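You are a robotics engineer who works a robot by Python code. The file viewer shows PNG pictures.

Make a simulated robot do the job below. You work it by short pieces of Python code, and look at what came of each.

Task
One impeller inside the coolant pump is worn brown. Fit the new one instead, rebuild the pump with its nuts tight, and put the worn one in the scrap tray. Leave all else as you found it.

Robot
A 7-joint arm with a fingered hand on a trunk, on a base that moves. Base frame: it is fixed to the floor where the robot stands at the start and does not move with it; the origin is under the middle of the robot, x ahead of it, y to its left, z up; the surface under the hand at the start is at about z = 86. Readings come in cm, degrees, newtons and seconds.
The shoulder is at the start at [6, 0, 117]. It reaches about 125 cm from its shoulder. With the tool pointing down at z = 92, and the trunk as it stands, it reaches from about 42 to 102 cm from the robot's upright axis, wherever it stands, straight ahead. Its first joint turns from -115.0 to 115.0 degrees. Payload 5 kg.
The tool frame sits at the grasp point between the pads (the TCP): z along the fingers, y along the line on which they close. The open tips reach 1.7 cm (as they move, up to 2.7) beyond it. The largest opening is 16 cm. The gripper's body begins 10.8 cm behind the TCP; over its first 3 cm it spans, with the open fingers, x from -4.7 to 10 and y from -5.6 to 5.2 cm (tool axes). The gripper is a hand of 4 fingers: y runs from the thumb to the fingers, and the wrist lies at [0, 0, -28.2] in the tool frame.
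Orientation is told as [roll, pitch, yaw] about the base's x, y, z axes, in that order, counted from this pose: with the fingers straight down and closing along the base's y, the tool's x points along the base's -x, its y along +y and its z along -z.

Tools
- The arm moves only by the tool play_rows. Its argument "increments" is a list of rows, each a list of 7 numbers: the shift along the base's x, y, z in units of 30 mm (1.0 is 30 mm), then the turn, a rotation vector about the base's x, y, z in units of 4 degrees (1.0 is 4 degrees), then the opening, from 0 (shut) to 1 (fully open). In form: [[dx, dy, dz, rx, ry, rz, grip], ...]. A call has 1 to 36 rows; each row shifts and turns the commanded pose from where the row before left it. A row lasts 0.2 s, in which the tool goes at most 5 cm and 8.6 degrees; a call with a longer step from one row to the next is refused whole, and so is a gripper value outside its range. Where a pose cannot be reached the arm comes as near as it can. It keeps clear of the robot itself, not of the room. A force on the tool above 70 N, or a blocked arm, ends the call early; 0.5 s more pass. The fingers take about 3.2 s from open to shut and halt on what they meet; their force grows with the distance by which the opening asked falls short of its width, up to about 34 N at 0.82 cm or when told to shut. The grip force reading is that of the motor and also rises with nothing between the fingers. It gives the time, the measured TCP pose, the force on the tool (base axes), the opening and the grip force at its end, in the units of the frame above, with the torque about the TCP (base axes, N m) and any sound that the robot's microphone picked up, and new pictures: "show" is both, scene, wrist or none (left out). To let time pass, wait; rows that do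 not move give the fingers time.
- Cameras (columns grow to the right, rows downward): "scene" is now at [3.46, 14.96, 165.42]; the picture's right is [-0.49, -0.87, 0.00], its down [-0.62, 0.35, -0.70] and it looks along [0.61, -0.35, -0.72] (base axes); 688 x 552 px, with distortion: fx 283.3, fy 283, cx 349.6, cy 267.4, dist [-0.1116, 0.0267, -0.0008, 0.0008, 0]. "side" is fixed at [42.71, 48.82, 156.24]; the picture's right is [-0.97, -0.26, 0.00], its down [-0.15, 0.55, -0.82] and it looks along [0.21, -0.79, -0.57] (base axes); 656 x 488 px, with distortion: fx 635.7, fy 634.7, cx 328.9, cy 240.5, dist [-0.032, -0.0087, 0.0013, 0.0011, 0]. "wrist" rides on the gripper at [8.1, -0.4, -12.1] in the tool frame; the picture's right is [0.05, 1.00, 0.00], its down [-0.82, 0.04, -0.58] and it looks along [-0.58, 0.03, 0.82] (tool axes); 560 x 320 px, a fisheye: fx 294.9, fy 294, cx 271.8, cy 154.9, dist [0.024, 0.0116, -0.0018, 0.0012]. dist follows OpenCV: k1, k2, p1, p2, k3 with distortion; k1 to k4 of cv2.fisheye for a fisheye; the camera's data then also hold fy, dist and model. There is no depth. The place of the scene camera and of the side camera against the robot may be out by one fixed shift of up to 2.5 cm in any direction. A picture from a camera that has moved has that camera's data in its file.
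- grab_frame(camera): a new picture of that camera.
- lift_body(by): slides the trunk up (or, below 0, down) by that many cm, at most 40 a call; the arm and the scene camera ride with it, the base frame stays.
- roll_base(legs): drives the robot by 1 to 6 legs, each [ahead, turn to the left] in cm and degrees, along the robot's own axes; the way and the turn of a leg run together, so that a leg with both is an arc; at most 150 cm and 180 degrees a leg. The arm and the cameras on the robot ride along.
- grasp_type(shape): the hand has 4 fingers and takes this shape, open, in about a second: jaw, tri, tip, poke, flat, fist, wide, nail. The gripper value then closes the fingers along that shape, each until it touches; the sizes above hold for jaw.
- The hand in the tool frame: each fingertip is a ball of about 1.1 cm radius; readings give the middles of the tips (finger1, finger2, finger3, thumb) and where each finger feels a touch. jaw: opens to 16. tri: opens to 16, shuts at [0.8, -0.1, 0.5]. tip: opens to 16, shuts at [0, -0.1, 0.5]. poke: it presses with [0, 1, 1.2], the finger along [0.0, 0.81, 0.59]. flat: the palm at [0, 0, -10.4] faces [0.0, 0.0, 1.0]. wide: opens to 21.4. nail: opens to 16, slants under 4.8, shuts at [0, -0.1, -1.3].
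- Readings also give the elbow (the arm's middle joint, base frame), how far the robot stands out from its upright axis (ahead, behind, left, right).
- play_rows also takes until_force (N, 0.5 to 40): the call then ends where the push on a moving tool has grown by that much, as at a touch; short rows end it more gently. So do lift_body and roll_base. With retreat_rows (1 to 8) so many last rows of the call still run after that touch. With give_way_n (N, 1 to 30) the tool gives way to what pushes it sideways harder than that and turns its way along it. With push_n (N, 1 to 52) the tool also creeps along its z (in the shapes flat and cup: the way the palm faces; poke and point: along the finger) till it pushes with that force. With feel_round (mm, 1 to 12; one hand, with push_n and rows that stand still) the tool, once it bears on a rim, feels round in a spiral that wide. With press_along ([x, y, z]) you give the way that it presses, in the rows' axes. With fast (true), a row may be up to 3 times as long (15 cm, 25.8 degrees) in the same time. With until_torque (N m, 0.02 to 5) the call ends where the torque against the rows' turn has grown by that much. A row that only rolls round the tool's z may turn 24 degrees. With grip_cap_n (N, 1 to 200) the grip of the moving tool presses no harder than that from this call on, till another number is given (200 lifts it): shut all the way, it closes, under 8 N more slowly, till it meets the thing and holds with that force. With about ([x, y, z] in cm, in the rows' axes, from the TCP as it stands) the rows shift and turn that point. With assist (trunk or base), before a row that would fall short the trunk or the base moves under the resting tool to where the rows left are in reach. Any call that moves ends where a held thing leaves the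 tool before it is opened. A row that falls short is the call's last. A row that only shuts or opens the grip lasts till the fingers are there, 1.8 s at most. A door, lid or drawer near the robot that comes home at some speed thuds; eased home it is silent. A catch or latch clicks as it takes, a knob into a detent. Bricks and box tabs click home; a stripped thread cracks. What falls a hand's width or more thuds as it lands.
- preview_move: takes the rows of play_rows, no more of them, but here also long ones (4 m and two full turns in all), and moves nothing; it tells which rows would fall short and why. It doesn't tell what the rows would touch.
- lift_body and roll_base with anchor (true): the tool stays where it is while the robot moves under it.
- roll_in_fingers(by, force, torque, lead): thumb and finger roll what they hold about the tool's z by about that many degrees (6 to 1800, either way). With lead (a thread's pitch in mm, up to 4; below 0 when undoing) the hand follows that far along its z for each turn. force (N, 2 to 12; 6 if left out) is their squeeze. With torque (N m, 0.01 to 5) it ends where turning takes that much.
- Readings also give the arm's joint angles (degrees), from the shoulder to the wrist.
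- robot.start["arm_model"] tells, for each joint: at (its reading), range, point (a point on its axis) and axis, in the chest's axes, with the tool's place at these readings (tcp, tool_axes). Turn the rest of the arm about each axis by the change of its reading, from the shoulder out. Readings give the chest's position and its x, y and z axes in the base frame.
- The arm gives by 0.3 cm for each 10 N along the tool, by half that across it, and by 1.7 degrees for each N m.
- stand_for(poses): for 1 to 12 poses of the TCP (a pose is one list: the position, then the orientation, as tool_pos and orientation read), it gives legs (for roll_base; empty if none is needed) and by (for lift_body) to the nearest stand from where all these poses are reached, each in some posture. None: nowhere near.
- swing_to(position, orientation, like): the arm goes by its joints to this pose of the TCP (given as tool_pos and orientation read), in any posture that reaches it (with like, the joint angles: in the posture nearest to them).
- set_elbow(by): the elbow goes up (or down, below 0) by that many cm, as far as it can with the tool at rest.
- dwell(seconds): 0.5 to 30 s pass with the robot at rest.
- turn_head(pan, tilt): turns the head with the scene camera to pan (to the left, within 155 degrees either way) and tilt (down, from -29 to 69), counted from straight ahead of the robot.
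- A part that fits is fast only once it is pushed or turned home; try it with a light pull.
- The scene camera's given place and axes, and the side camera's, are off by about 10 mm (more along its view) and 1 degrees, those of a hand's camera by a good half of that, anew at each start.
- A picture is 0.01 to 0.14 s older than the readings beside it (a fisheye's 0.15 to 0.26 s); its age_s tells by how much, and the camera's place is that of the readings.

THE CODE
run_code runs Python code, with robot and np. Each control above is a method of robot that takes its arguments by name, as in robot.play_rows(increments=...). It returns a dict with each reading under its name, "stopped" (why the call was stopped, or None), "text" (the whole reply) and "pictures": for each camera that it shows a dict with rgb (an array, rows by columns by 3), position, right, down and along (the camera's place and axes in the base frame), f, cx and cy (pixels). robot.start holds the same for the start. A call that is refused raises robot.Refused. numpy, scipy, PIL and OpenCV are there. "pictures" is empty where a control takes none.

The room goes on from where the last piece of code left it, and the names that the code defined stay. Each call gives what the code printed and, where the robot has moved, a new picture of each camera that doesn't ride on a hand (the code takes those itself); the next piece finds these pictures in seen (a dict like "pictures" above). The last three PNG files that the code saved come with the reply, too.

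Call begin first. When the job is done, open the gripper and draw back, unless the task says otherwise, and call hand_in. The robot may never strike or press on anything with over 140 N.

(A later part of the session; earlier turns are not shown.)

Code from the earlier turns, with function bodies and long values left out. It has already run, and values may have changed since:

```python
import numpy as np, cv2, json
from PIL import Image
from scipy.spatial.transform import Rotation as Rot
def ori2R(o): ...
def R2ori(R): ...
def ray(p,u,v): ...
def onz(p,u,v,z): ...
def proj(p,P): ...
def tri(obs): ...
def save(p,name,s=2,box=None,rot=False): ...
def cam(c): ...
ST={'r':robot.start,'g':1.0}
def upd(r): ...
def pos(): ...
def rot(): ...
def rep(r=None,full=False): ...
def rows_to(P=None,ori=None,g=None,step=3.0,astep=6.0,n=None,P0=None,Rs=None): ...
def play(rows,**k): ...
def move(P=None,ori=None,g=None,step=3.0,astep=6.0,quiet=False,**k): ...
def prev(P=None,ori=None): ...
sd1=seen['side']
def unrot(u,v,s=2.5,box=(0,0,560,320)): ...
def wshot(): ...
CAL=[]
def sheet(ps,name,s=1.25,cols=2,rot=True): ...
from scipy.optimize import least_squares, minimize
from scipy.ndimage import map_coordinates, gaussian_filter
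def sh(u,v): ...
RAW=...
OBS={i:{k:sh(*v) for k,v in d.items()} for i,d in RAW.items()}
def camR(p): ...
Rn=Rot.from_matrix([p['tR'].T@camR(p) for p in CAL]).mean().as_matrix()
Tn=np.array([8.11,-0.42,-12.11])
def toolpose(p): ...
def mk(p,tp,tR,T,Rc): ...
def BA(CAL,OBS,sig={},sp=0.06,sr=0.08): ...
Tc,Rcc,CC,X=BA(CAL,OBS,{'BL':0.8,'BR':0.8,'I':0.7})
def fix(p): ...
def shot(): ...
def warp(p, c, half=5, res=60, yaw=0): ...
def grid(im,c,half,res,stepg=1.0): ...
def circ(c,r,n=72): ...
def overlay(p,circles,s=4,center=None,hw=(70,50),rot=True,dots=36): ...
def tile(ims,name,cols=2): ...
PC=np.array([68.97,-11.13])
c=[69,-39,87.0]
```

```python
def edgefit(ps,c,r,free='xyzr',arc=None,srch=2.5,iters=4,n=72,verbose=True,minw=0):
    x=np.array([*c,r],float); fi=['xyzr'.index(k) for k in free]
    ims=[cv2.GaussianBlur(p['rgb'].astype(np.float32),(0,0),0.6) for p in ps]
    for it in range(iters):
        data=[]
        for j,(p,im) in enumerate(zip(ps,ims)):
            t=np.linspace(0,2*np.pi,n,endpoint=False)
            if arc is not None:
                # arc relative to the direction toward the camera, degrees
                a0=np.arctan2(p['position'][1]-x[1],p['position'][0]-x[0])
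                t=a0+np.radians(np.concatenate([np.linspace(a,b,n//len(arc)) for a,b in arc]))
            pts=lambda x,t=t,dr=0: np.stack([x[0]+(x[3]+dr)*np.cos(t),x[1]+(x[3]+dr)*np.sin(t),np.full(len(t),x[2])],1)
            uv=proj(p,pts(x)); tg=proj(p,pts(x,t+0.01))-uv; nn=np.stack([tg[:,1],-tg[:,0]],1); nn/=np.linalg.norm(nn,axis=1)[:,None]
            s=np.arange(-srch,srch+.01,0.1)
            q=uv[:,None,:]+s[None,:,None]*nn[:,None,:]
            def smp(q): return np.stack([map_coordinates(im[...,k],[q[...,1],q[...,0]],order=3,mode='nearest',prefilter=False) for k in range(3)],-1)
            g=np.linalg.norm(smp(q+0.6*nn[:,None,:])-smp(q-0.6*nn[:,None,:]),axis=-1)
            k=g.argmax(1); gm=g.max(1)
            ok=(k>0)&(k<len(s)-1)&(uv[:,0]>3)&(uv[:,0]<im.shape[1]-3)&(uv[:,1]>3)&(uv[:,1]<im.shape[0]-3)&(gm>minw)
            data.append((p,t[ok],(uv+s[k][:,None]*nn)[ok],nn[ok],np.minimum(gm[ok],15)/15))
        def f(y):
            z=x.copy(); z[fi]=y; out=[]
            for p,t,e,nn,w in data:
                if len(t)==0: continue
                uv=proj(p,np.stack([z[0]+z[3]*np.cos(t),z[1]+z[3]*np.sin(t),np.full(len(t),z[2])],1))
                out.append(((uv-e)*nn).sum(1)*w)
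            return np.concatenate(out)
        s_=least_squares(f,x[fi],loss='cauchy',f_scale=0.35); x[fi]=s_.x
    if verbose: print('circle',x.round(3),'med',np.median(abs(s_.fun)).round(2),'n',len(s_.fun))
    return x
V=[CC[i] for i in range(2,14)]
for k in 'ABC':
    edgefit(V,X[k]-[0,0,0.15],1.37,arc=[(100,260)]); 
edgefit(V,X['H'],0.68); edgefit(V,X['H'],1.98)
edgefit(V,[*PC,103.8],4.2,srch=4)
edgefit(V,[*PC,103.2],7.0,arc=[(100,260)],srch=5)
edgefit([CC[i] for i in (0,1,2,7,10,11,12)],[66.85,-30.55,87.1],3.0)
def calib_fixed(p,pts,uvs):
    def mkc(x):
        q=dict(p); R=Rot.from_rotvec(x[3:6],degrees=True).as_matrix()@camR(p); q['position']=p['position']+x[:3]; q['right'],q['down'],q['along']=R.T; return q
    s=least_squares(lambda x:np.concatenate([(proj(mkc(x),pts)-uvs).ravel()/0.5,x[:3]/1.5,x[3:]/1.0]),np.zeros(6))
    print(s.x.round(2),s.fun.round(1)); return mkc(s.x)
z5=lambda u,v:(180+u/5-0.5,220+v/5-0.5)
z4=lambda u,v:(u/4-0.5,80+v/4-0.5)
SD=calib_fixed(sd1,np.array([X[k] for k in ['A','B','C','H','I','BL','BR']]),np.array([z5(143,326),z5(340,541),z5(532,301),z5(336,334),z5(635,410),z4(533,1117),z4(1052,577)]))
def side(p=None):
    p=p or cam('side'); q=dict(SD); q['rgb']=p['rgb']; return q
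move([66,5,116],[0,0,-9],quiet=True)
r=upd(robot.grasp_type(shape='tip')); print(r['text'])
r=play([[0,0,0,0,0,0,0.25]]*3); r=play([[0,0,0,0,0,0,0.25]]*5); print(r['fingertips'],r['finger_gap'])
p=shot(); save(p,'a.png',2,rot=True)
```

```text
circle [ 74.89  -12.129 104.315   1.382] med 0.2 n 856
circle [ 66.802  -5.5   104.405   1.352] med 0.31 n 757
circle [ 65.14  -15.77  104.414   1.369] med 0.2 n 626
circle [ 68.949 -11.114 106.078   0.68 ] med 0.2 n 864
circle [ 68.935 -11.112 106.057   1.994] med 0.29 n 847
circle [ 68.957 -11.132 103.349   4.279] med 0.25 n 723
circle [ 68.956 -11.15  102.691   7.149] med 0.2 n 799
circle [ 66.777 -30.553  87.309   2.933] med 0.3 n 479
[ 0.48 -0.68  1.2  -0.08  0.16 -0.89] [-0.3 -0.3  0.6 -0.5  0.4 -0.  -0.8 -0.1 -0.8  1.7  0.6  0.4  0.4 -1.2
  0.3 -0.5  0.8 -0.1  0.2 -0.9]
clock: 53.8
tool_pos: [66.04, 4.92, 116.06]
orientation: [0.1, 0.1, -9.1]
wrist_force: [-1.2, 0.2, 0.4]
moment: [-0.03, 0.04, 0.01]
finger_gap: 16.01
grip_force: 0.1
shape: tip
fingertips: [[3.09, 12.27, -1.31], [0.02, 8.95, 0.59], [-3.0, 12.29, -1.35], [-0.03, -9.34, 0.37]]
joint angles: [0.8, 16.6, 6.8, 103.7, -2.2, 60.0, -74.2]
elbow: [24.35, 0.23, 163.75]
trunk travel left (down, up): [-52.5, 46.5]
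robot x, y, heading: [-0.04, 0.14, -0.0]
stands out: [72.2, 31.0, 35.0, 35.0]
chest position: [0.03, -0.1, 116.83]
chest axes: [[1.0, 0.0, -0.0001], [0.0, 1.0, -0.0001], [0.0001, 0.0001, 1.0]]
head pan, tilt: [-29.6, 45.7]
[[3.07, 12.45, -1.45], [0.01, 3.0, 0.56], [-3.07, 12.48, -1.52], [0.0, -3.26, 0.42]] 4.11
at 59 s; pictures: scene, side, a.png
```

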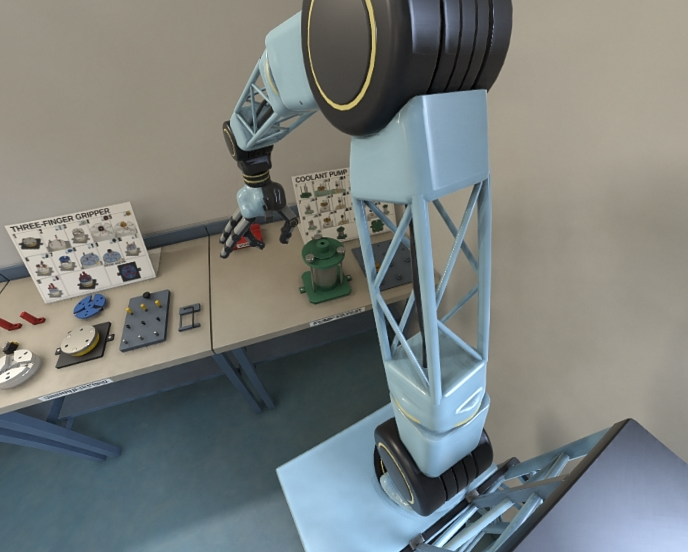

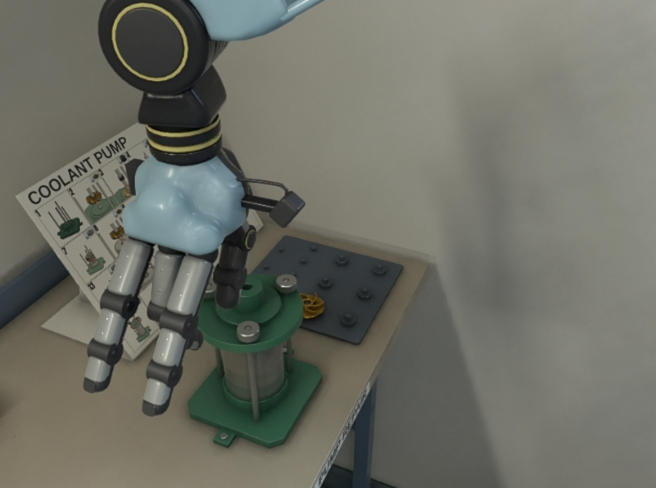

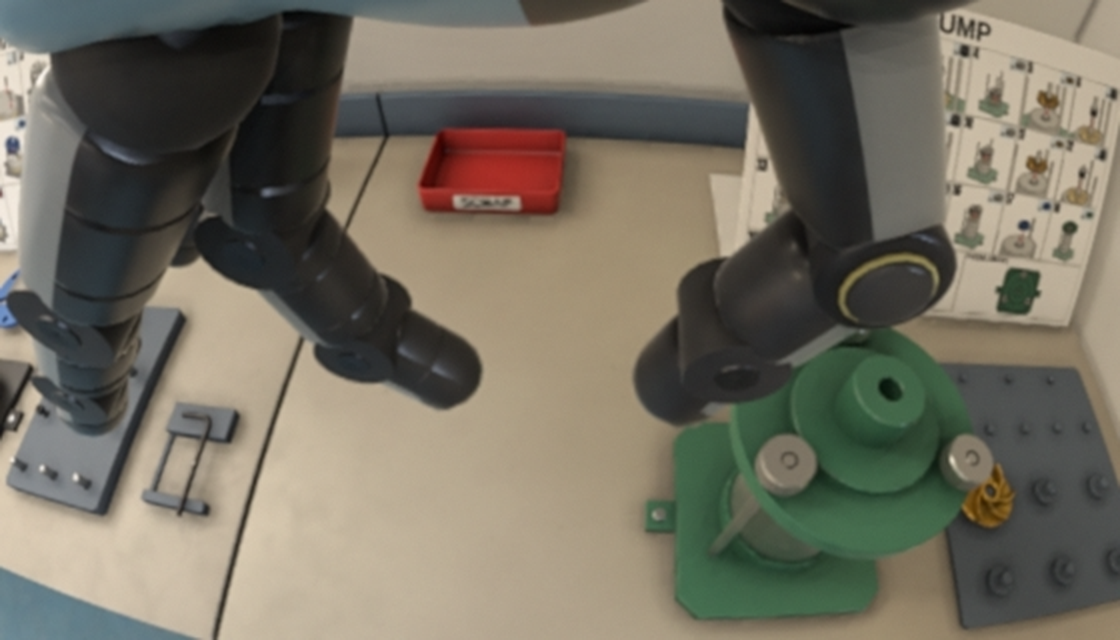

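```python
def sphere_outline(p,c,r,n=36):
    d=np.array(c)-p['position']; L=np.linalg.norm(d); d/=L
    a=np.cross(d,[0.3,0.2,1]);a/=np.linalg.norm(a);b=np.cross(d,a)
    rr=r*np.sqrt(1-r*r/L/L); cc=np.array(c)-d*r*r/L; t=np.linspace(0,2*np.pi,n,endpoint=False)
    return cc+rr*(np.cos(t)[:,None]*a+np.sin(t)[:,None]*b)
def drawpts(p,sets,s=4,center=None,hw=(70,50),rot=True):
    im=cv2.resize(p['rgb'],None,fx=s,fy=s,interpolation=cv2.INTER_CUBIC)
    cols=[(255,0,0),(0,255,255),(255,255,0),(255,0,255),(0,255,0),(255,255,255)]
    for j,P in enumerate(sets):
        for u,v in proj(p,P): cv2.circle(im,(int(round((u+0.5)*s-0.5)),int(round((v+0.5)*s-0.5))),1,cols[j%6],-1)
    if center is not None:
        u,v=proj(p,center)[0]
        im=np.array(Image.fromarray(im).crop((int((u-hw[0])*s),int((v-hw[1])*s),int((u+hw[0])*s),int((v+hw[1])*s))))
    return im[::-1,::-1].copy() if rot else im
def t2b(p,v): return p['tp2']+p['tR2']@np.array(v,float)
ptip=p
tile([drawpts(p,[sphere_outline(p,t2b(p,[0,3.0,0.6]),1.1),sphere_outline(p,t2b(p,[0,-3.26,0.4]),1.1)],5,t2b(p,[0,0,0]),(120,60))],'a.png',1)
play([[0,0,0,0,0,0,1]]*2)
move([55,-3,114],[0,-25,-9],quiet=True)
r=move([55,-9,103],[0,-50,-9]); print(r['joint angles'],r['elbow'])
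pl=shot(); save(pl,'b.png',2.5,rot=True)
```

```text
t 65.0 pos [55.01, -5.46, 109.41] ori [-0.1, -35.3, -8.6] F [-0.6, -0.1, -1.1] M [0.0, -0.03, 0.0] gap 16.01 gf 0.1 stop None
[29.6, -2.6, 24.0, 146.0, -43.4, 1.4, -43.4] [8.11, 0.56, 167.15]
at 66 s; pictures: scene, side, a.png, b.png
```

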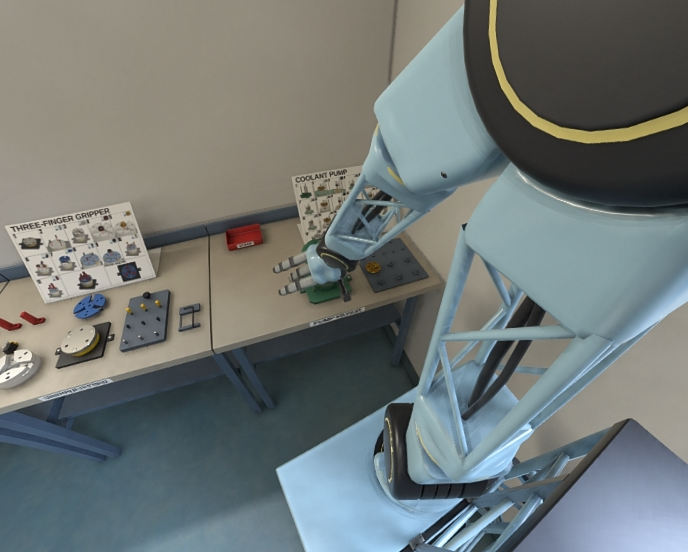

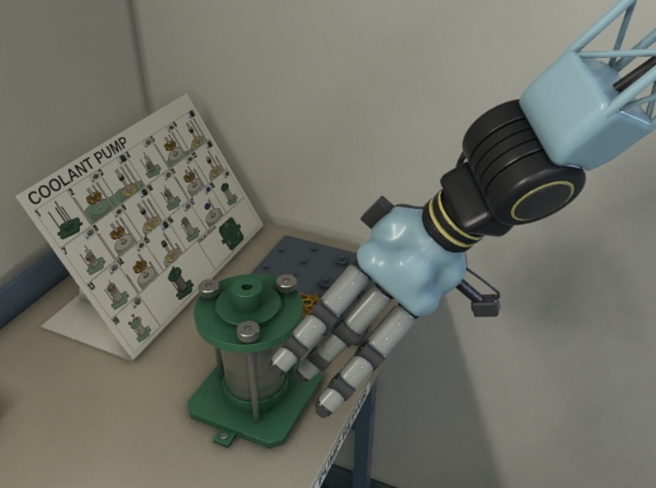

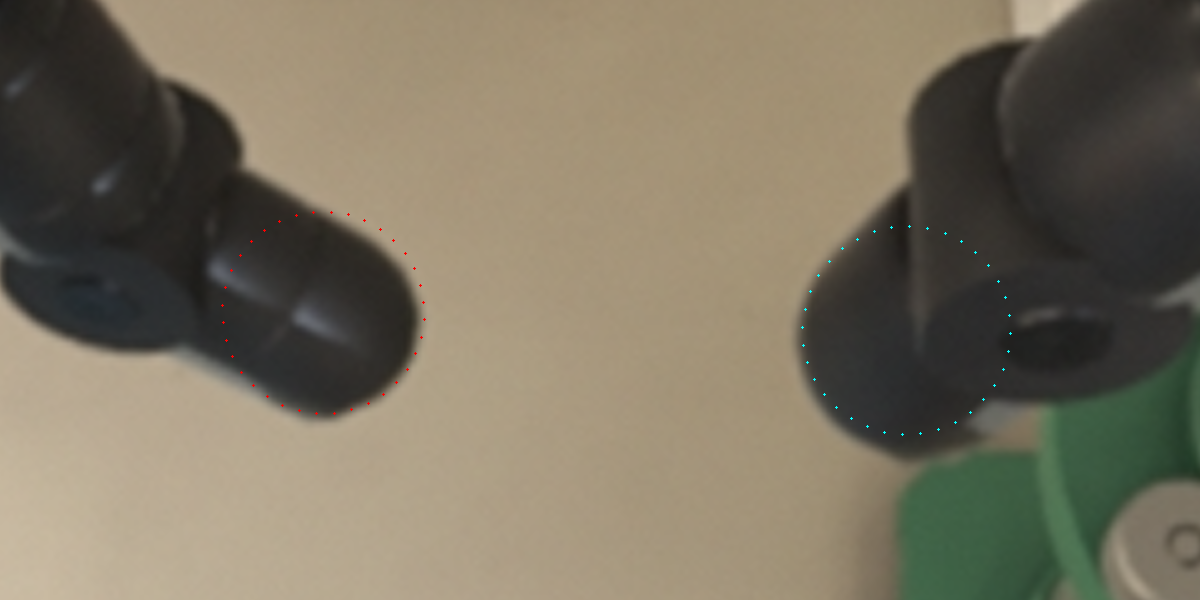

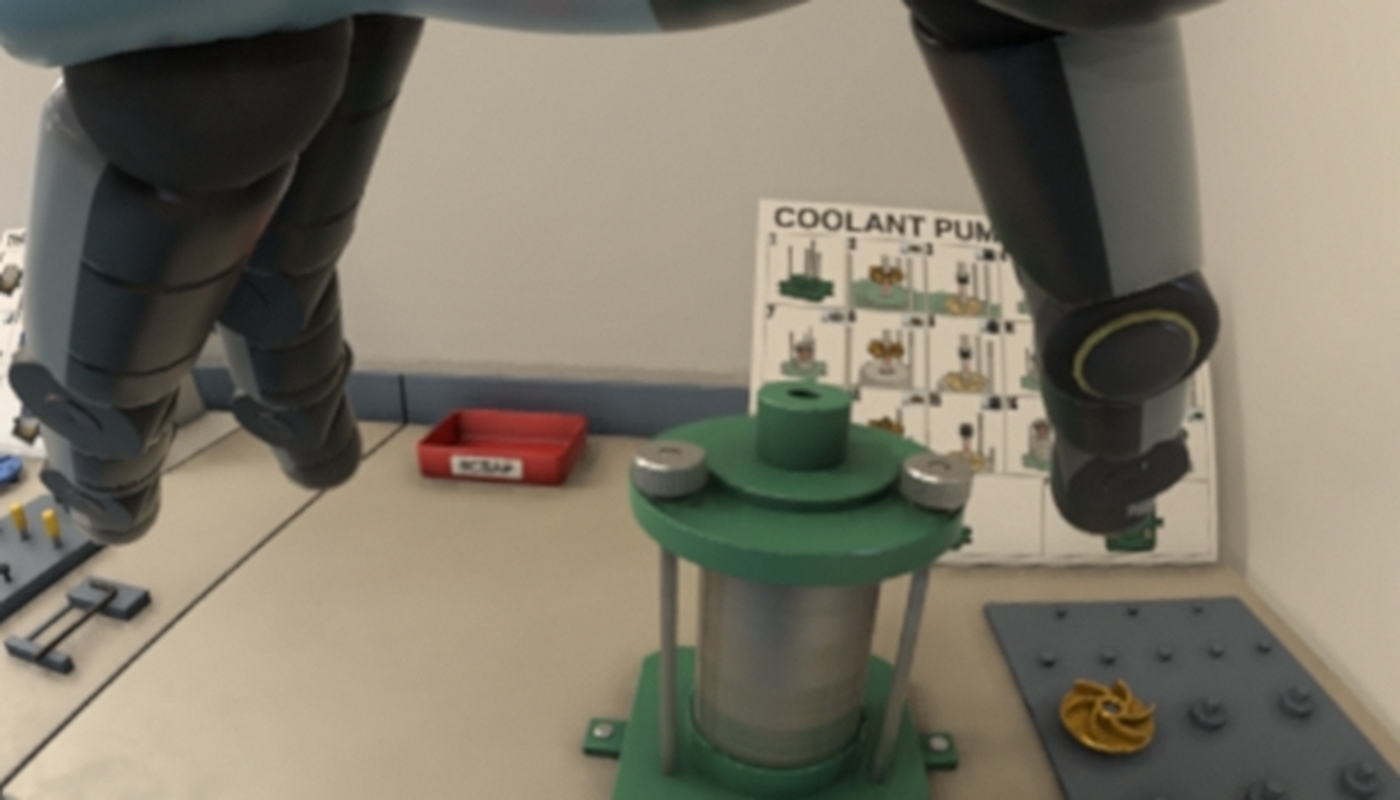

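```python
print(ST['r']['text'][:600])
NUT={k:np.array([*PC])+6.0*np.array([np.cos(a),np.sin(a)]) for k,a in zip('ABC',np.radians([-9.4,110.6,230.6]))}
print(NUT)
cs=[([*NUT['B'],104.4],1.38),([*NUT['B'],103.2],1.38),([*NUT['C'],104.4],1.38),([*NUT['C'],103.2],1.38),([*PC,102.7],7.15),([*PC,101.3],7.15),([*PC,106.07],2.0),([*PC,103.35],4.28)]
tile([overlay(pl,[],8,[*PC,103],(85,45)),overlay(pl,cs,8,[*PC,103],(85,45))],'a.png',1)
tile([overlay(pl,[([*PC,z],4.1) for z in (90,92,94,96,98)],8,[*PC,94],(85,65))],'b.png',1)
```

```text
clock: 66.0
tool_pos: [55.02, -5.45, 109.41]
orientation: [-0.1, -35.3, -8.6]
wrist_force: [0.2, -1.0, -0.2]
mean force: [-0.2, 0.06, 0.07]
moment: [0.02, 0.0, 0.02]
finger_gap: 16.01
grip_force: 0.1
shape: tip
fingertips: [[3.07, 12.45, -1.45], [0.03, 9.02, 0.61], [-3.07, 12.48, -1.52], [0.04, -9.29, 0.41]]
joint angles: [29.6, -2.6, 24.1, 146.0, -43.5, 1.5, -43.4]
elbow: [8.64, 0.7, 166.82]
trunk travel left (down, up): [-52.5, 46.5]
robot x, y, heading: [-0.04, 0.14, -0.0]
stands out: [60.2, 31.0, 35.0, 35.0]
chest position: [0.02, -0.1, 116.83]
chest axes: [[1.0, 0.0, 0.0], [0.0, 1.0, -0.0
{'A': array([ 74.88943297, -12.10995577]), 'B': array([66.85895011, -5.51364279]), 'C': array([ 65.16161692, -15.76640144])}
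at 66 s; pictures: a.png, b.png
```

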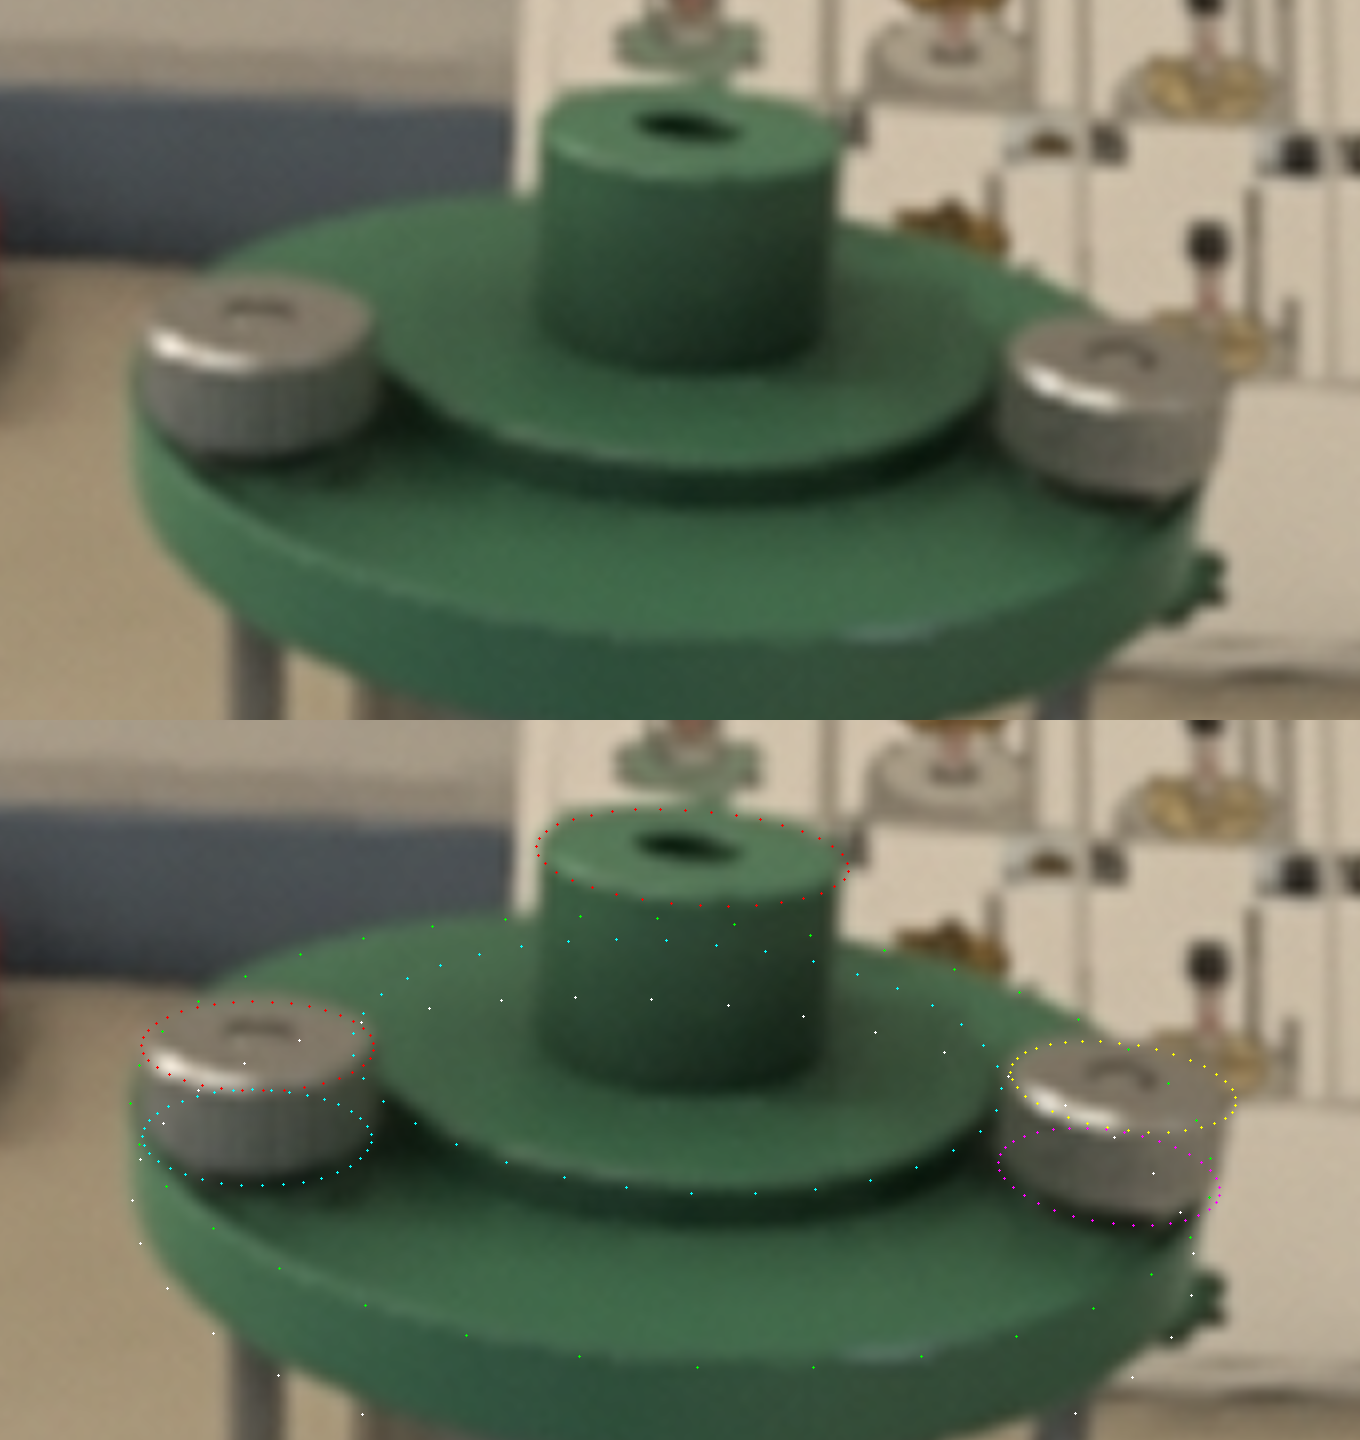

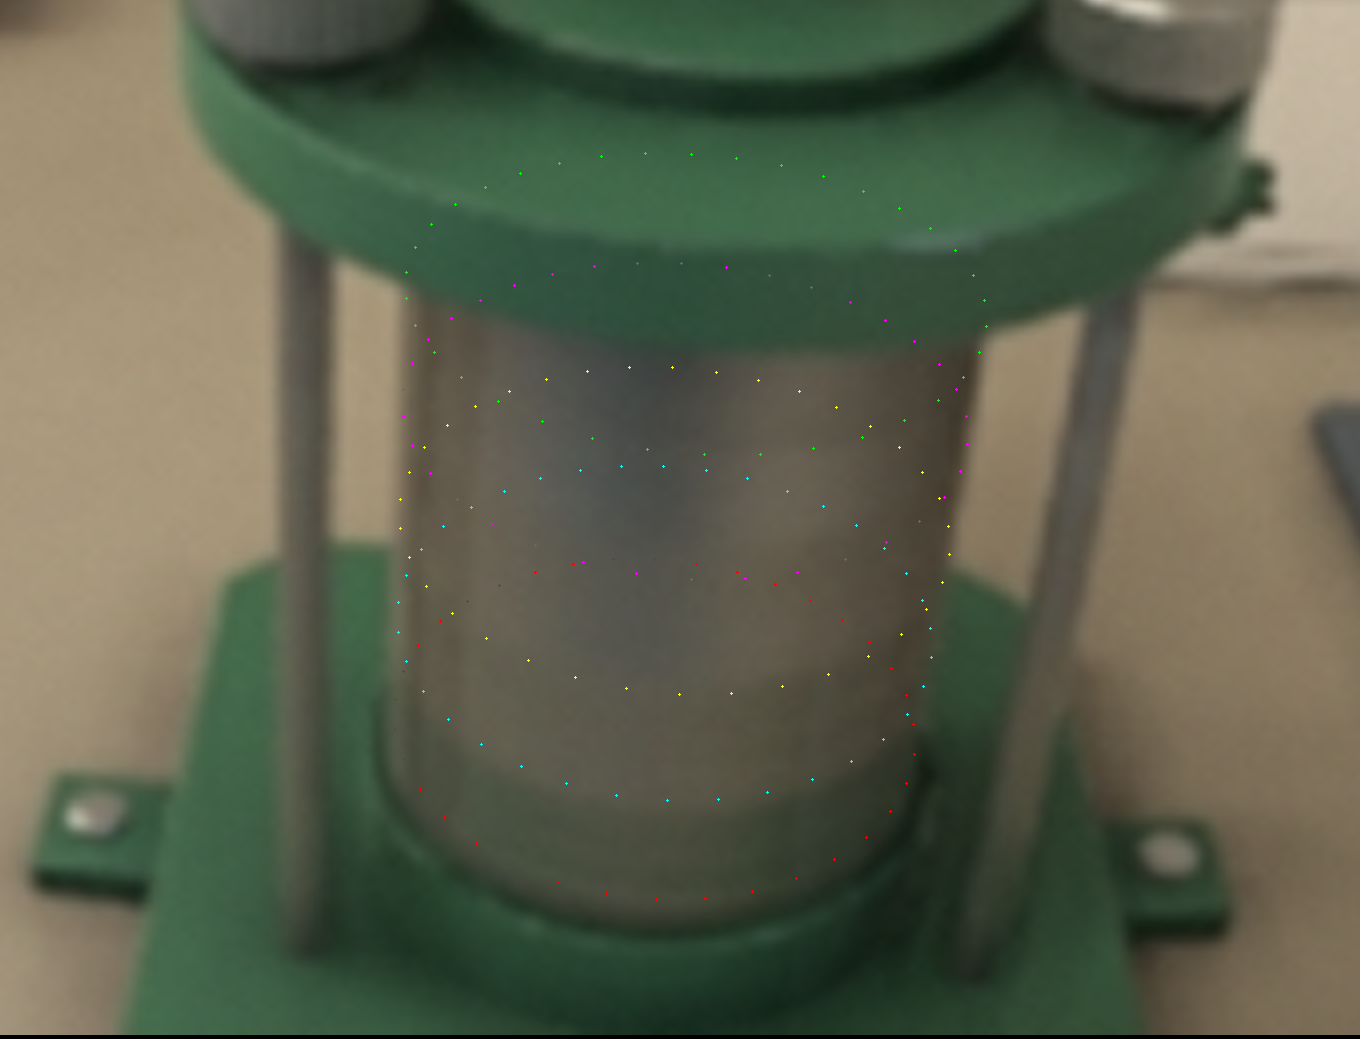

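```python
move([57,-3,116],[0,-20,-9],quiet=True)
move([66,-5,116],[0,0,-9.4],quiet=True)
move([*PC,112],[0,0,-9.4],g=0.02)
r=play([[0,0,0,0,0,0,0.02]]*6); print(r['fingertips'],r['finger_gap'])
move([*PC,108.6],[0,0,-9.4])
r=play([[0,0,-0.02,0,0,0,0.02]]*25,until_force=2.5); rep(r,True)
p=shot(); print(p['r']['tool_pos'],p['tp2'],p['r']['mean force'])
s=side()
tile([overlay(p,[(X['H'],2.0)],5,X['H'],(120,60)),overlay(s,[(X['H'],2.0)],8,X['H'],(75,50),rot=False)],'a.png',1)
move([*PC,110],[0,0,-9.4])
```

```text
t 70.9 pos [68.92, -11.08, 111.87] ori [-0.2, -0.2, -9.5] F [-0.3, 0.4, -0.3] M [-0.07, -0.04, 0.02] gap 14.06 gf 0.0 stop None
[[3.07, 12.45, -1.45], [-0.02, 5.12, 0.66], [-3.07, 12.48, -1.52], [-0.09, -6.15, 0.39]] 8.96
t 74.1 pos [68.95, -11.0, 108.75] ori [0.3, 0.0, -9.6] F [0.0, 0.3, 0.7] M [-0.02, -0.03, 0.01] gap 5.77 gf 0.1 stop None
clock: 76.8
tool_pos: [69.15, -11.15, 108.2]
orientation: [0.3, 0.0, -9.6]
wrist_force: [-0.3, -0.1, -0.1]
moment: [-0.04, 0.01, 0.0]
finger_gap: 0.43
grip_force: 7.2
shape: tip
fingertips: [[3.01, 11.78, -0.95], [0.07, 0.61, 0.36], [-3.02, 11.89, -0.88], [-0.02, -1.54, 0.24]]
joint angles: [34.7, 27.7, 32.1, 102.4, -17.2, 54.9, -76.0]
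elbow: [28.67, -13.01, 159.55]
joints allow a turn about the tool's z of: [310.0, -130.0]
trunk travel left (down, up): [-52.5, 46.5]
robot x, y, heading: [-0.04, 0.14, -0.0]
stands out: [75.3, 31.0, 35.0, 35.0]
chest position: [0.05, 0.06, 116.96]
chest axes: [[1.0, 0.0, -0.0001], [0.0, 1.0, 0.0], [0.0001, 0.0, 1.0]]
head pan, tilt: [-29.6, 45.7]
stopped in row 10: the force on the tool changed by as much as was asked; the commanded pose now lies on the row's line, as far along as the tool got
[68.99, -11.02, 108.24] [ 69.0303348  -10.9923569  108.25308158] [-0.06, -0.44, 1.68]
t 78.5 pos [69.1, -11.25, 109.9] ori [0.3, -0.1, -9.6] F [-0.4, 0.6, -0.8] M [-0.01, 0.04, -0.03] gap 0.4 gf 0.0 stop None
at 78 s; pictures: scene, side, a.png
```

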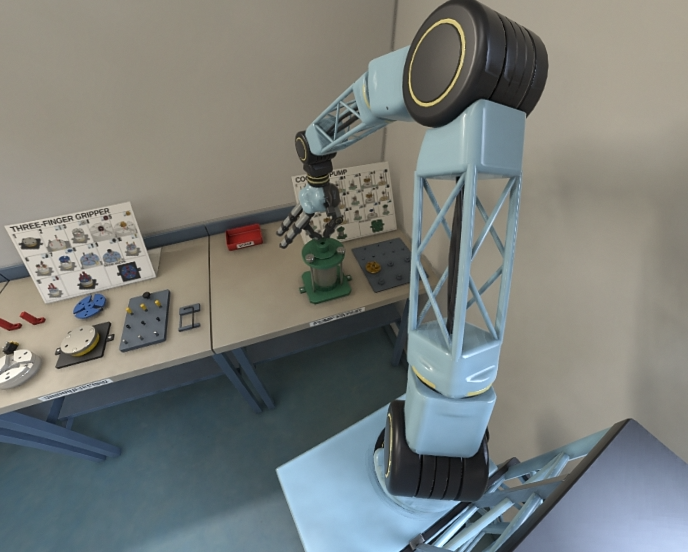

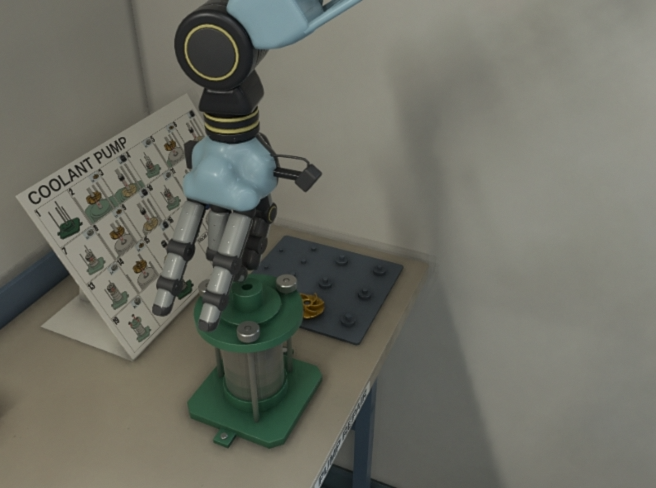

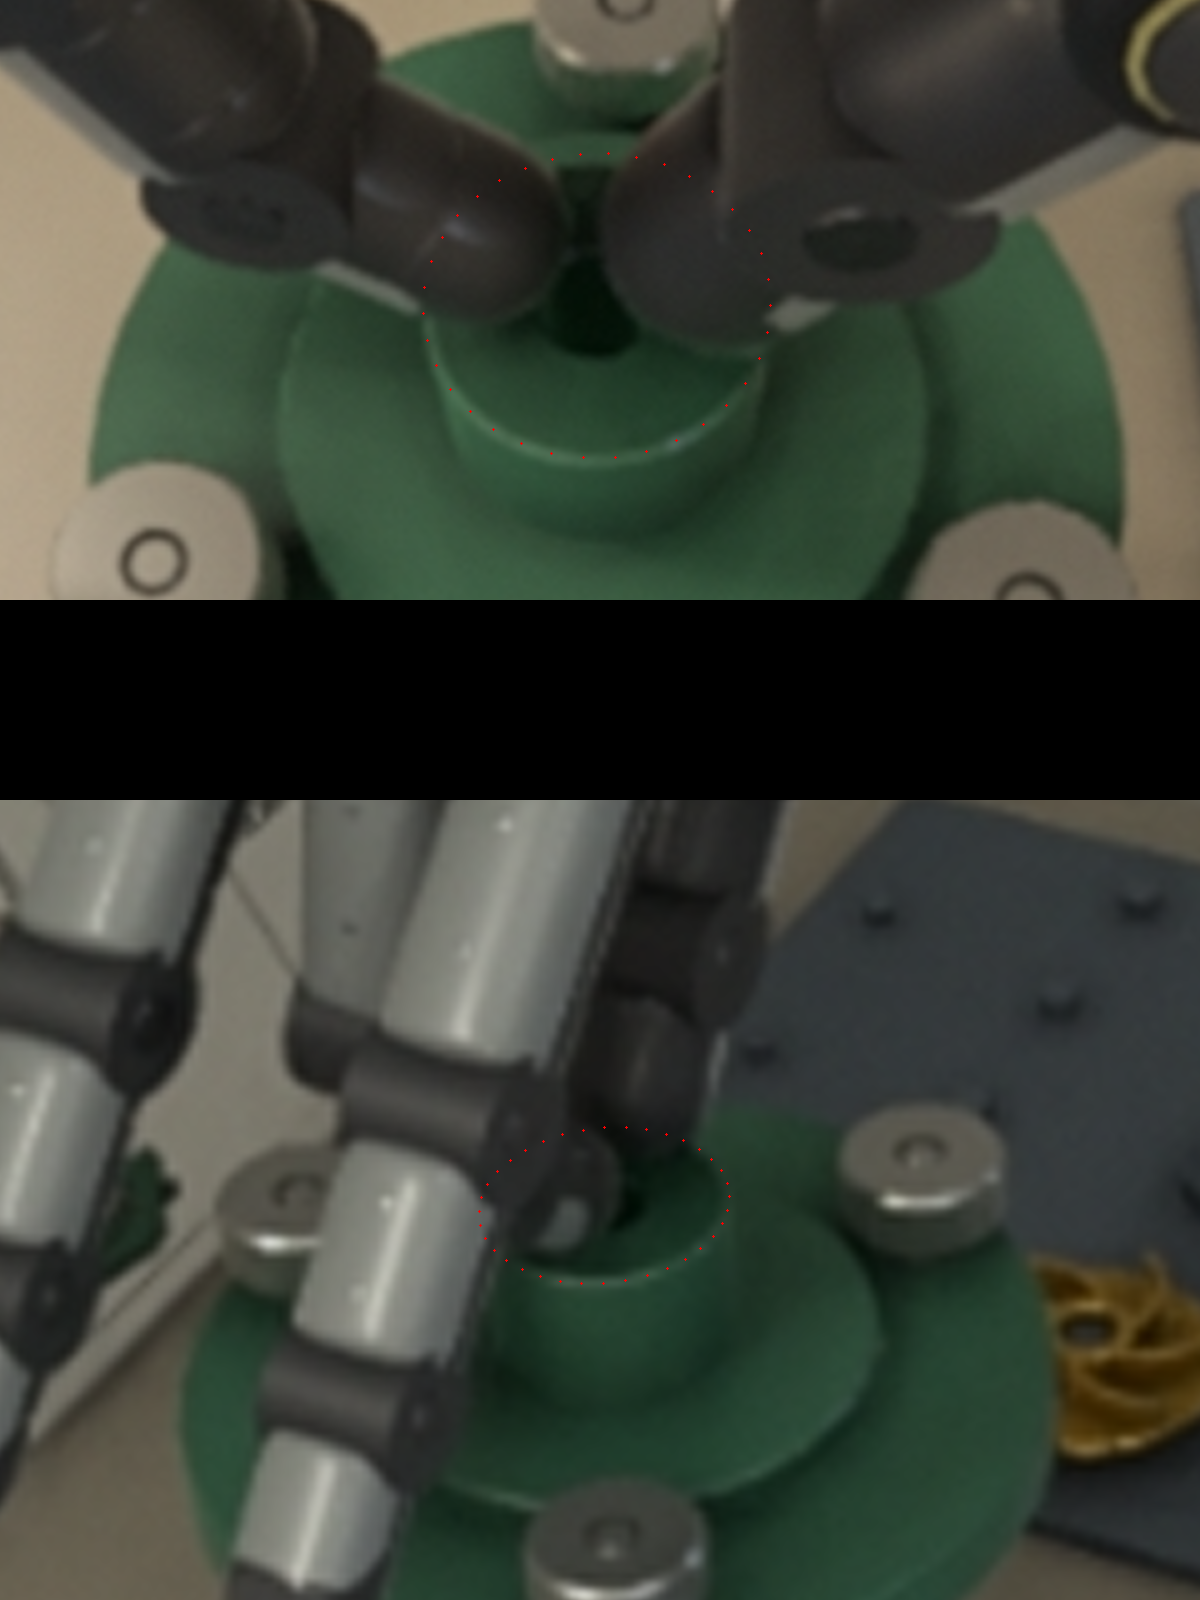

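```python
def grip(g,**k):
    r=play([[0,0,0,0,0,0,g]],**k)
    last=None
    for i in range(4):
        if last is not None and abs(r['finger_gap']-last)<0.03: break
        last=r['finger_gap']; r=play([[0,0,0,0,0,0,g]]*2,**k)
    return r
def force(t=1.0):
    r=upd(robot.dwell(seconds=t)); return np.array(r['mean force'])
r=grip(0.04); print(r['fingertips'],r['finger_gap'],r['grip_force'],force())
move([*PC,108.7],[0,0,-9.4])
for i in range(12):
    r=play([[0,0,-0.1/3,0,0,0,0.04]]); F=force(0.6); r=ST['r']
    print(r['tool_pos'],F,r['fingertips'][1],r['fingertips'][3],[k for k in r if 'touch' in k or 'feel' in k])
    if F[2]>3: break
print(r['text'])
move([*PC,110],[0,0,-9.4])
```

```text
[[3.01, 12.45, -1.48], [-0.01, 1.31, 0.57], [-3.05, 12.48, -1.5], [0.02, -1.47, 0.51]] 0.5 0.1 [ 0.14 -0.25 -0.37]
t 81.6 pos [68.87, -10.99, 108.63] ori [-0.1, 0.2, -9.1] F [0.2, 0.5, 0.7] M [0.02, -0.05, -0.02] gap 0.51 gf 0.1 stop None
[68.89, -11.0, 108.6] [ 0.28 -0.02 -0.02] [-0.01, 1.31, 0.57] [0.02, -1.47, 0.51] []
[68.98, -11.11, 108.6] [-0.32  0.51 -0.03] [-0.01, 1.31, 0.57] [0.02, -1.47, 0.51] []
[68.99, -10.93, 108.44] [-0.11 -0.03  0.46] [-0.01, 1.31, 0.57] [0.02, -1.47, 0.51] []
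[68.83, -11.1, 108.37] [-0.1  -0.04  0.24] [-0.01, 1.31, 0.57] [0.02, -1.47, 0.51] []
[68.98, -11.2, 108.14] [-0.26  0.18  1.46] [-0.01, 1.31, 0.57] [0.09, -1.59, 0.38] ['touch']
[68.98, -11.2, 108.1] [-0.1   0.03  2.12] [-0.01, 1.31, 0.57] [0.09, -1.59, 0.38] ['touch']
[68.98, -11.18, 108.11] [-0.08  0.3   2.8 ] [-0.01, 1.31, 0.57] [0.09, -1.59, 0.38] ['touch']
[68.98, -11.18, 108.1] [-0.41  0.39  5.37] [-0.01, 1.31, 0.57] [0.09, -1.59, 0.38] ['touch']
clock: 89.5
tool_pos: [68.98, -11.18, 108.1]
orientation: [-0.4, 0.2, -9.1]
wrist_force: [-0.8, 0.1, 5.6]
mean force: [-0.41, 0.39, 5.37]
moment: [-0.06, 0.01, -0.02]
finger_gap: 0.69
grip_force: 0.1
shape: tip
fingertips: [[3.01, 12.45, -1.48], [-0.01, 1.31, 0.57], [-3.05, 12.48, -1.5], [0.09, -1.59, 0.38]]
touch: [-, -, -, [-0.1, -1.82, 1.9]]
joint angles: [34.3, 27.5, 31.8, 102.5, -17.7, 55.1, -76.0]
elbow: [29.17, -12.93, 159.55]
trunk travel left (down, up): [-52.5, 46.5]
robot x, y, heading: [-0.04, 0.14, -0.0]
stands out: [75.2, 31.0, 35.0, 35.0]
chest position: [0.02, 0.07, 116.96]
chest axes: [[1.0, 0.0, 0.0002], [0.0, 1.0, -0.0001], [-0.0002, 0.0001, 1.0]]
head pan, tilt: [-29.6, 45.7]
t 90.2 pos [68.94, -10.97, 109.77] ori [0.1, 0.0, -9.7] F [-0.2, -0.4, 1.1] M [-0.01, 0.03, 0.03] gap 0.46 gf 0.0 stop None
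at 90 s; pictures: scene, side
```

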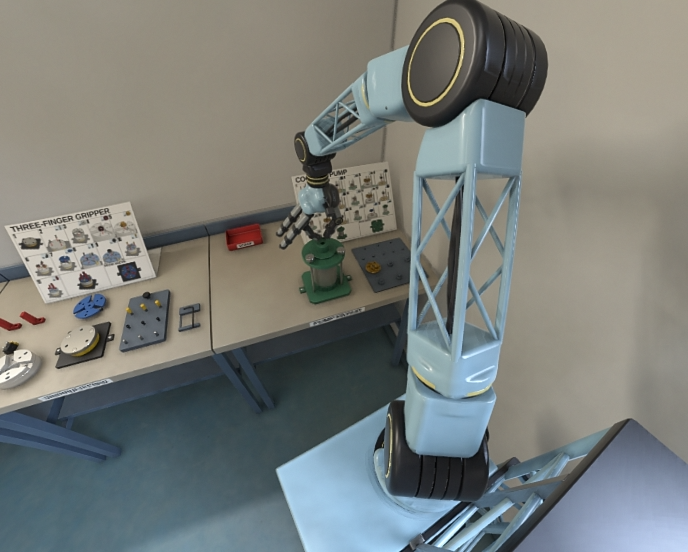

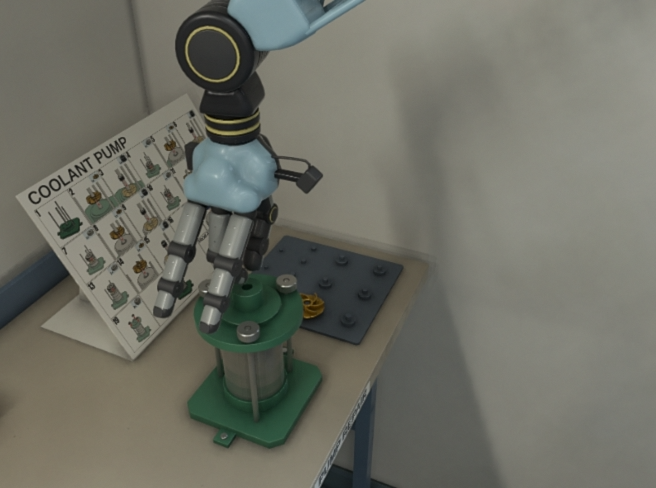

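```python
K={'P':pos(),'R':rot(),'n':1}
LOG=[]
def sync():
    K['P']=pos();K['R']=rot();K['n']=1
def kupd(r,free=True):
    e=pos()-K['P']; er=Rot.from_matrix(rot()@K['R'].T).as_rotvec(degrees=True)
    LOG.append((r['clock'],*e,*er))
    if r['stopped'] or np.linalg.norm(e)>0.6 or np.linalg.norm(er)>1.5: sync(); return
    if free:
        K['n']+=1; a=max(1/K['n'],0.15)
        K['P']=K['P']+a*e; K['R']=Rot.from_rotvec(a*er,degrees=True).as_matrix()@K['R']
def play(rows,free=True,**k):
    rows=[[float(x) for x in r] for r in rows]; r=None
    for i in range(0,len(rows),36):
        part=rows[i:i+36]; r=upd(robot.play_rows(increments=part,**k)); ST['g']=part[-1][6]
        moved=False
        for q in part:
            K['P']=K['P']+3*np.array(q[:3]); K['R']=Rot.from_rotvec(4*np.array(q[3:6]),degrees=True).as_matrix()@K['R']
            moved|=any(abs(x)>1e-6 for x in q[:6])
        odd=('stopped in' in r['text']) or ('short' in r['text'])
        if odd or any(a in k for a in('push_n','give_way_n')): sync()
        elif moved: kupd(r,free)
        if r['stopped'] or odd: break
    return r
def extra(r):
    ls=r['text'].split('\n'); i=[j for j,l in enumerate(ls) if l.startswith('head pan')]
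    return ' | '.join(ls[i[0]+1:]) if i else r['text']
def rep(r=None,full=False):
    r=r or ST['r']
    if full: print(r['text']); return
    print('t',r['clock'],'pos',r['tool_pos'],'ori',r['orientation'],'F',r.get('mean force',r['wrist_force']),'M',r['moment'],'gap',r['finger_gap'],'gf',r['grip_force'],('touch',r['touch']) if 'touch' in r else '',extra(r))
def move(P=None,ori=None,g=None,step=3.0,astep=7.0,quiet=False,n=None,**k):
    r=play(rows_to(P,ori,g,step,astep,n=n,P0=K['P'],Rs=K['R']),**k)
    if not quiet or r['stopped'] or extra(r): rep(r)
    return r
def tcp_for(c,yaw,z,off=(0,-0.1)):
    R=ori2R([0,0,yaw]); v=R@np.array([off[0],off[1],0]); return np.array([c[0]-v[0],c[1]-v[1],z])
yA=15
move([*PC,111],[0,0,-9.4],quiet=True)
move(tcp_for(NUT['A'],yA,110),[0,0,yA])
r=grip(0.26); print(r['finger_gap'],r['fingertips'])
move(tcp_for(NUT['A'],yA,108),[0,0,yA])
move(tcp_for(NUT['A'],yA,106.8),[0,0,yA])
p=shot()
x=edgefit([p],[*NUT['A'],104.45],0.4,free='xyr',srch=2)
x=edgefit([p],[*NUT['A'],104.4],1.38,free='xyr',arc=[(100,260)])
print(p['tp2'],K['P'],np.round(LOG,2))
tile([overlay(p,[([*NUT['A'],104.4],1.38)],5,[*NUT['A'],104.4],(120,70))],'a.png',1)
```

```text
t 92.2 pos [74.87, -12.11, 109.99] ori [0.1, 0.1, 14.9] F [0.8, -0.3, -0.1] M [0.02, 0.02, 0.0] gap 0.58 gf 0.1  
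4.18 [[3.01, 12.45, -1.48], [-0.01, 3.04, 0.54], [-3.05, 12.48, -1.5], [0.1, -3.28, 0.41]]
t 94.5 pos [74.84, -12.04, 107.96] ori [-0.1, -0.1, 14.9] F [-0.2, 0.4, -0.1] M [-0.05, 0.0, -0.03] gap 4.18 gf 0.0  
t 95.1 pos [74.85, -12.04, 106.79] ori [-0.2, -0.1, 14.9] F [-0.1, 0.0, 0.2] M [-0.02, 0.02, -0.01] gap 4.18 gf 0.1  
circle [ 74.863 -12.09  104.45    0.448] med 0.01 n 72
circle [ 74.841 -12.1   104.4     1.371] med 0.09 n 72
[ 74.82034278 -12.01330199 106.76296891] [ 74.86084085 -12.01869055 106.798     ] [[ 9.09e+01 -8.00e-02  3.00e-02  5.00e-02  1.10e-01  8.00e-02  3.00e-01]
 [ 9.22e+01  1.00e-02 -1.00e-01 -1.00e-02  7.00e-02  1.20e-01 -1.00e-01]
 [ 9.45e+01 -2.00e-02 -3.00e-02 -4.00e-02 -7.00e-02 -1.20e-01 -1.00e-01]
 [ 9.51e+01 -1.00e-02 -3.00e-02 -1.00e-02 -1.70e-01 -1.50e-01 -1.00e-01]]
at 96 s; pictures: scene, side, a.png
```

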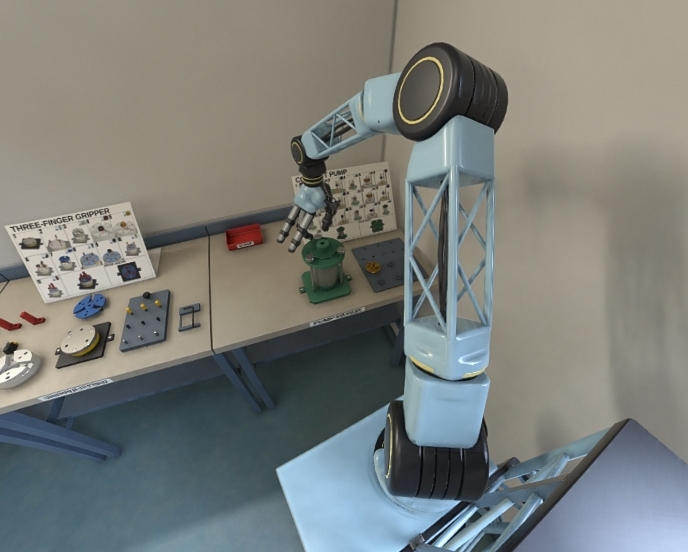

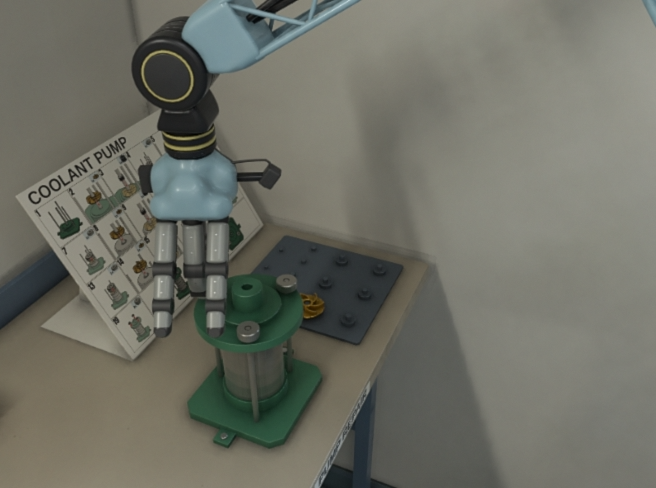

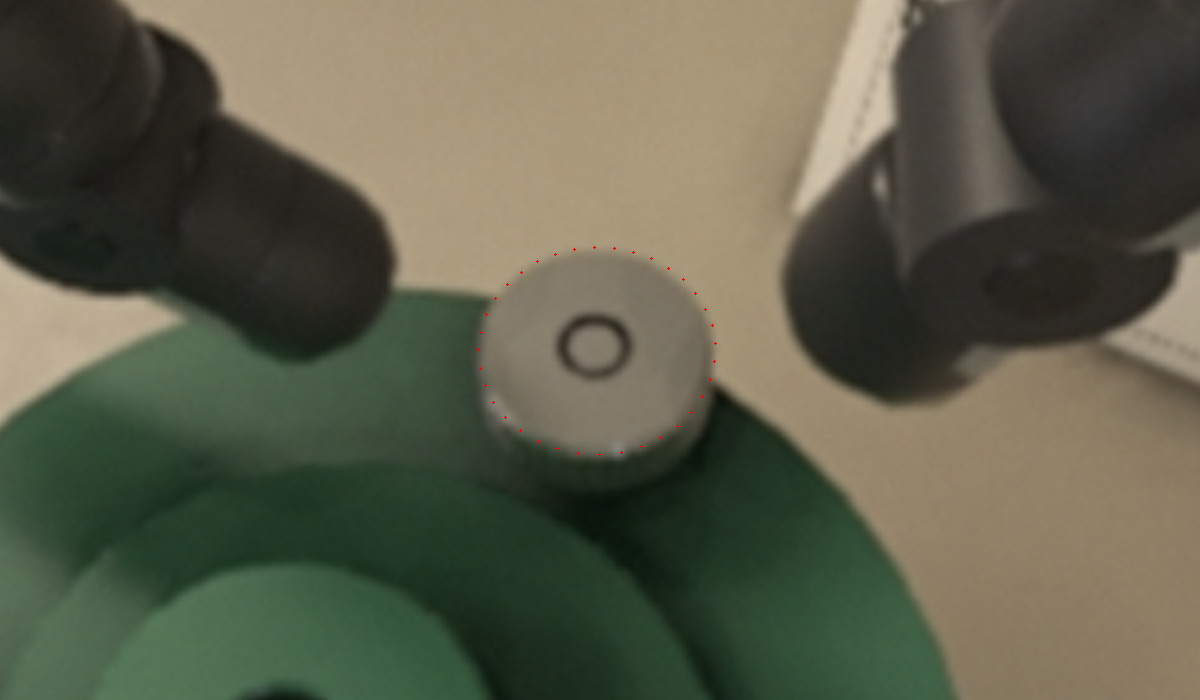

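```python
r=move(tcp_for(NUT['A'],yA,104.65),[0,0,yA],step=0.3,until_force=3)
print(force())
r=grip(0.0,grip_cap_n=6); rep(r); print(r['fingertips'],force())
p=shot(); pA0=p
tile([overlay(p,[([*NUT['A'],104.4],1.38)],5,[*NUT['A'],104.4],(120,70))],'a.png',1)
```

```text
t 98.5 pos [74.88, -12.04, 104.84] ori [-0.1, -0.1, 14.9] F [-0.4, -0.9, 0.6] M [0.03, 0.01, 0.02] gap 4.22 gf 0.0 ('touch', [None, [0.15, 2.98, 1.85], None, None]) stopped in row 8: the force on the tool changed by as much as was asked; the commanded pose now lies on the row's line, as far along as the tool got
[-0.26  0.02  1.79]
t 102.2 pos [74.9, -12.07, 104.84] ori [-0.1, -0.1, 14.8] F [-0.34, 0.43, 0.49] M [0.01, 0.04, 0.01] gap 2.5 gf 5.5 ('touch', [None, [0.1, 1.34, 0.6], None, [-0.01, -1.54, 0.31]]) 
[[3.04, 9.4, 0.39], [-0.05, 2.19, 0.56], [-3.01, 9.34, 0.42], [0.01, -2.54, 0.37]] [0.06 0.27 0.14]
at 104 s; pictures: scene, side, a.png
```

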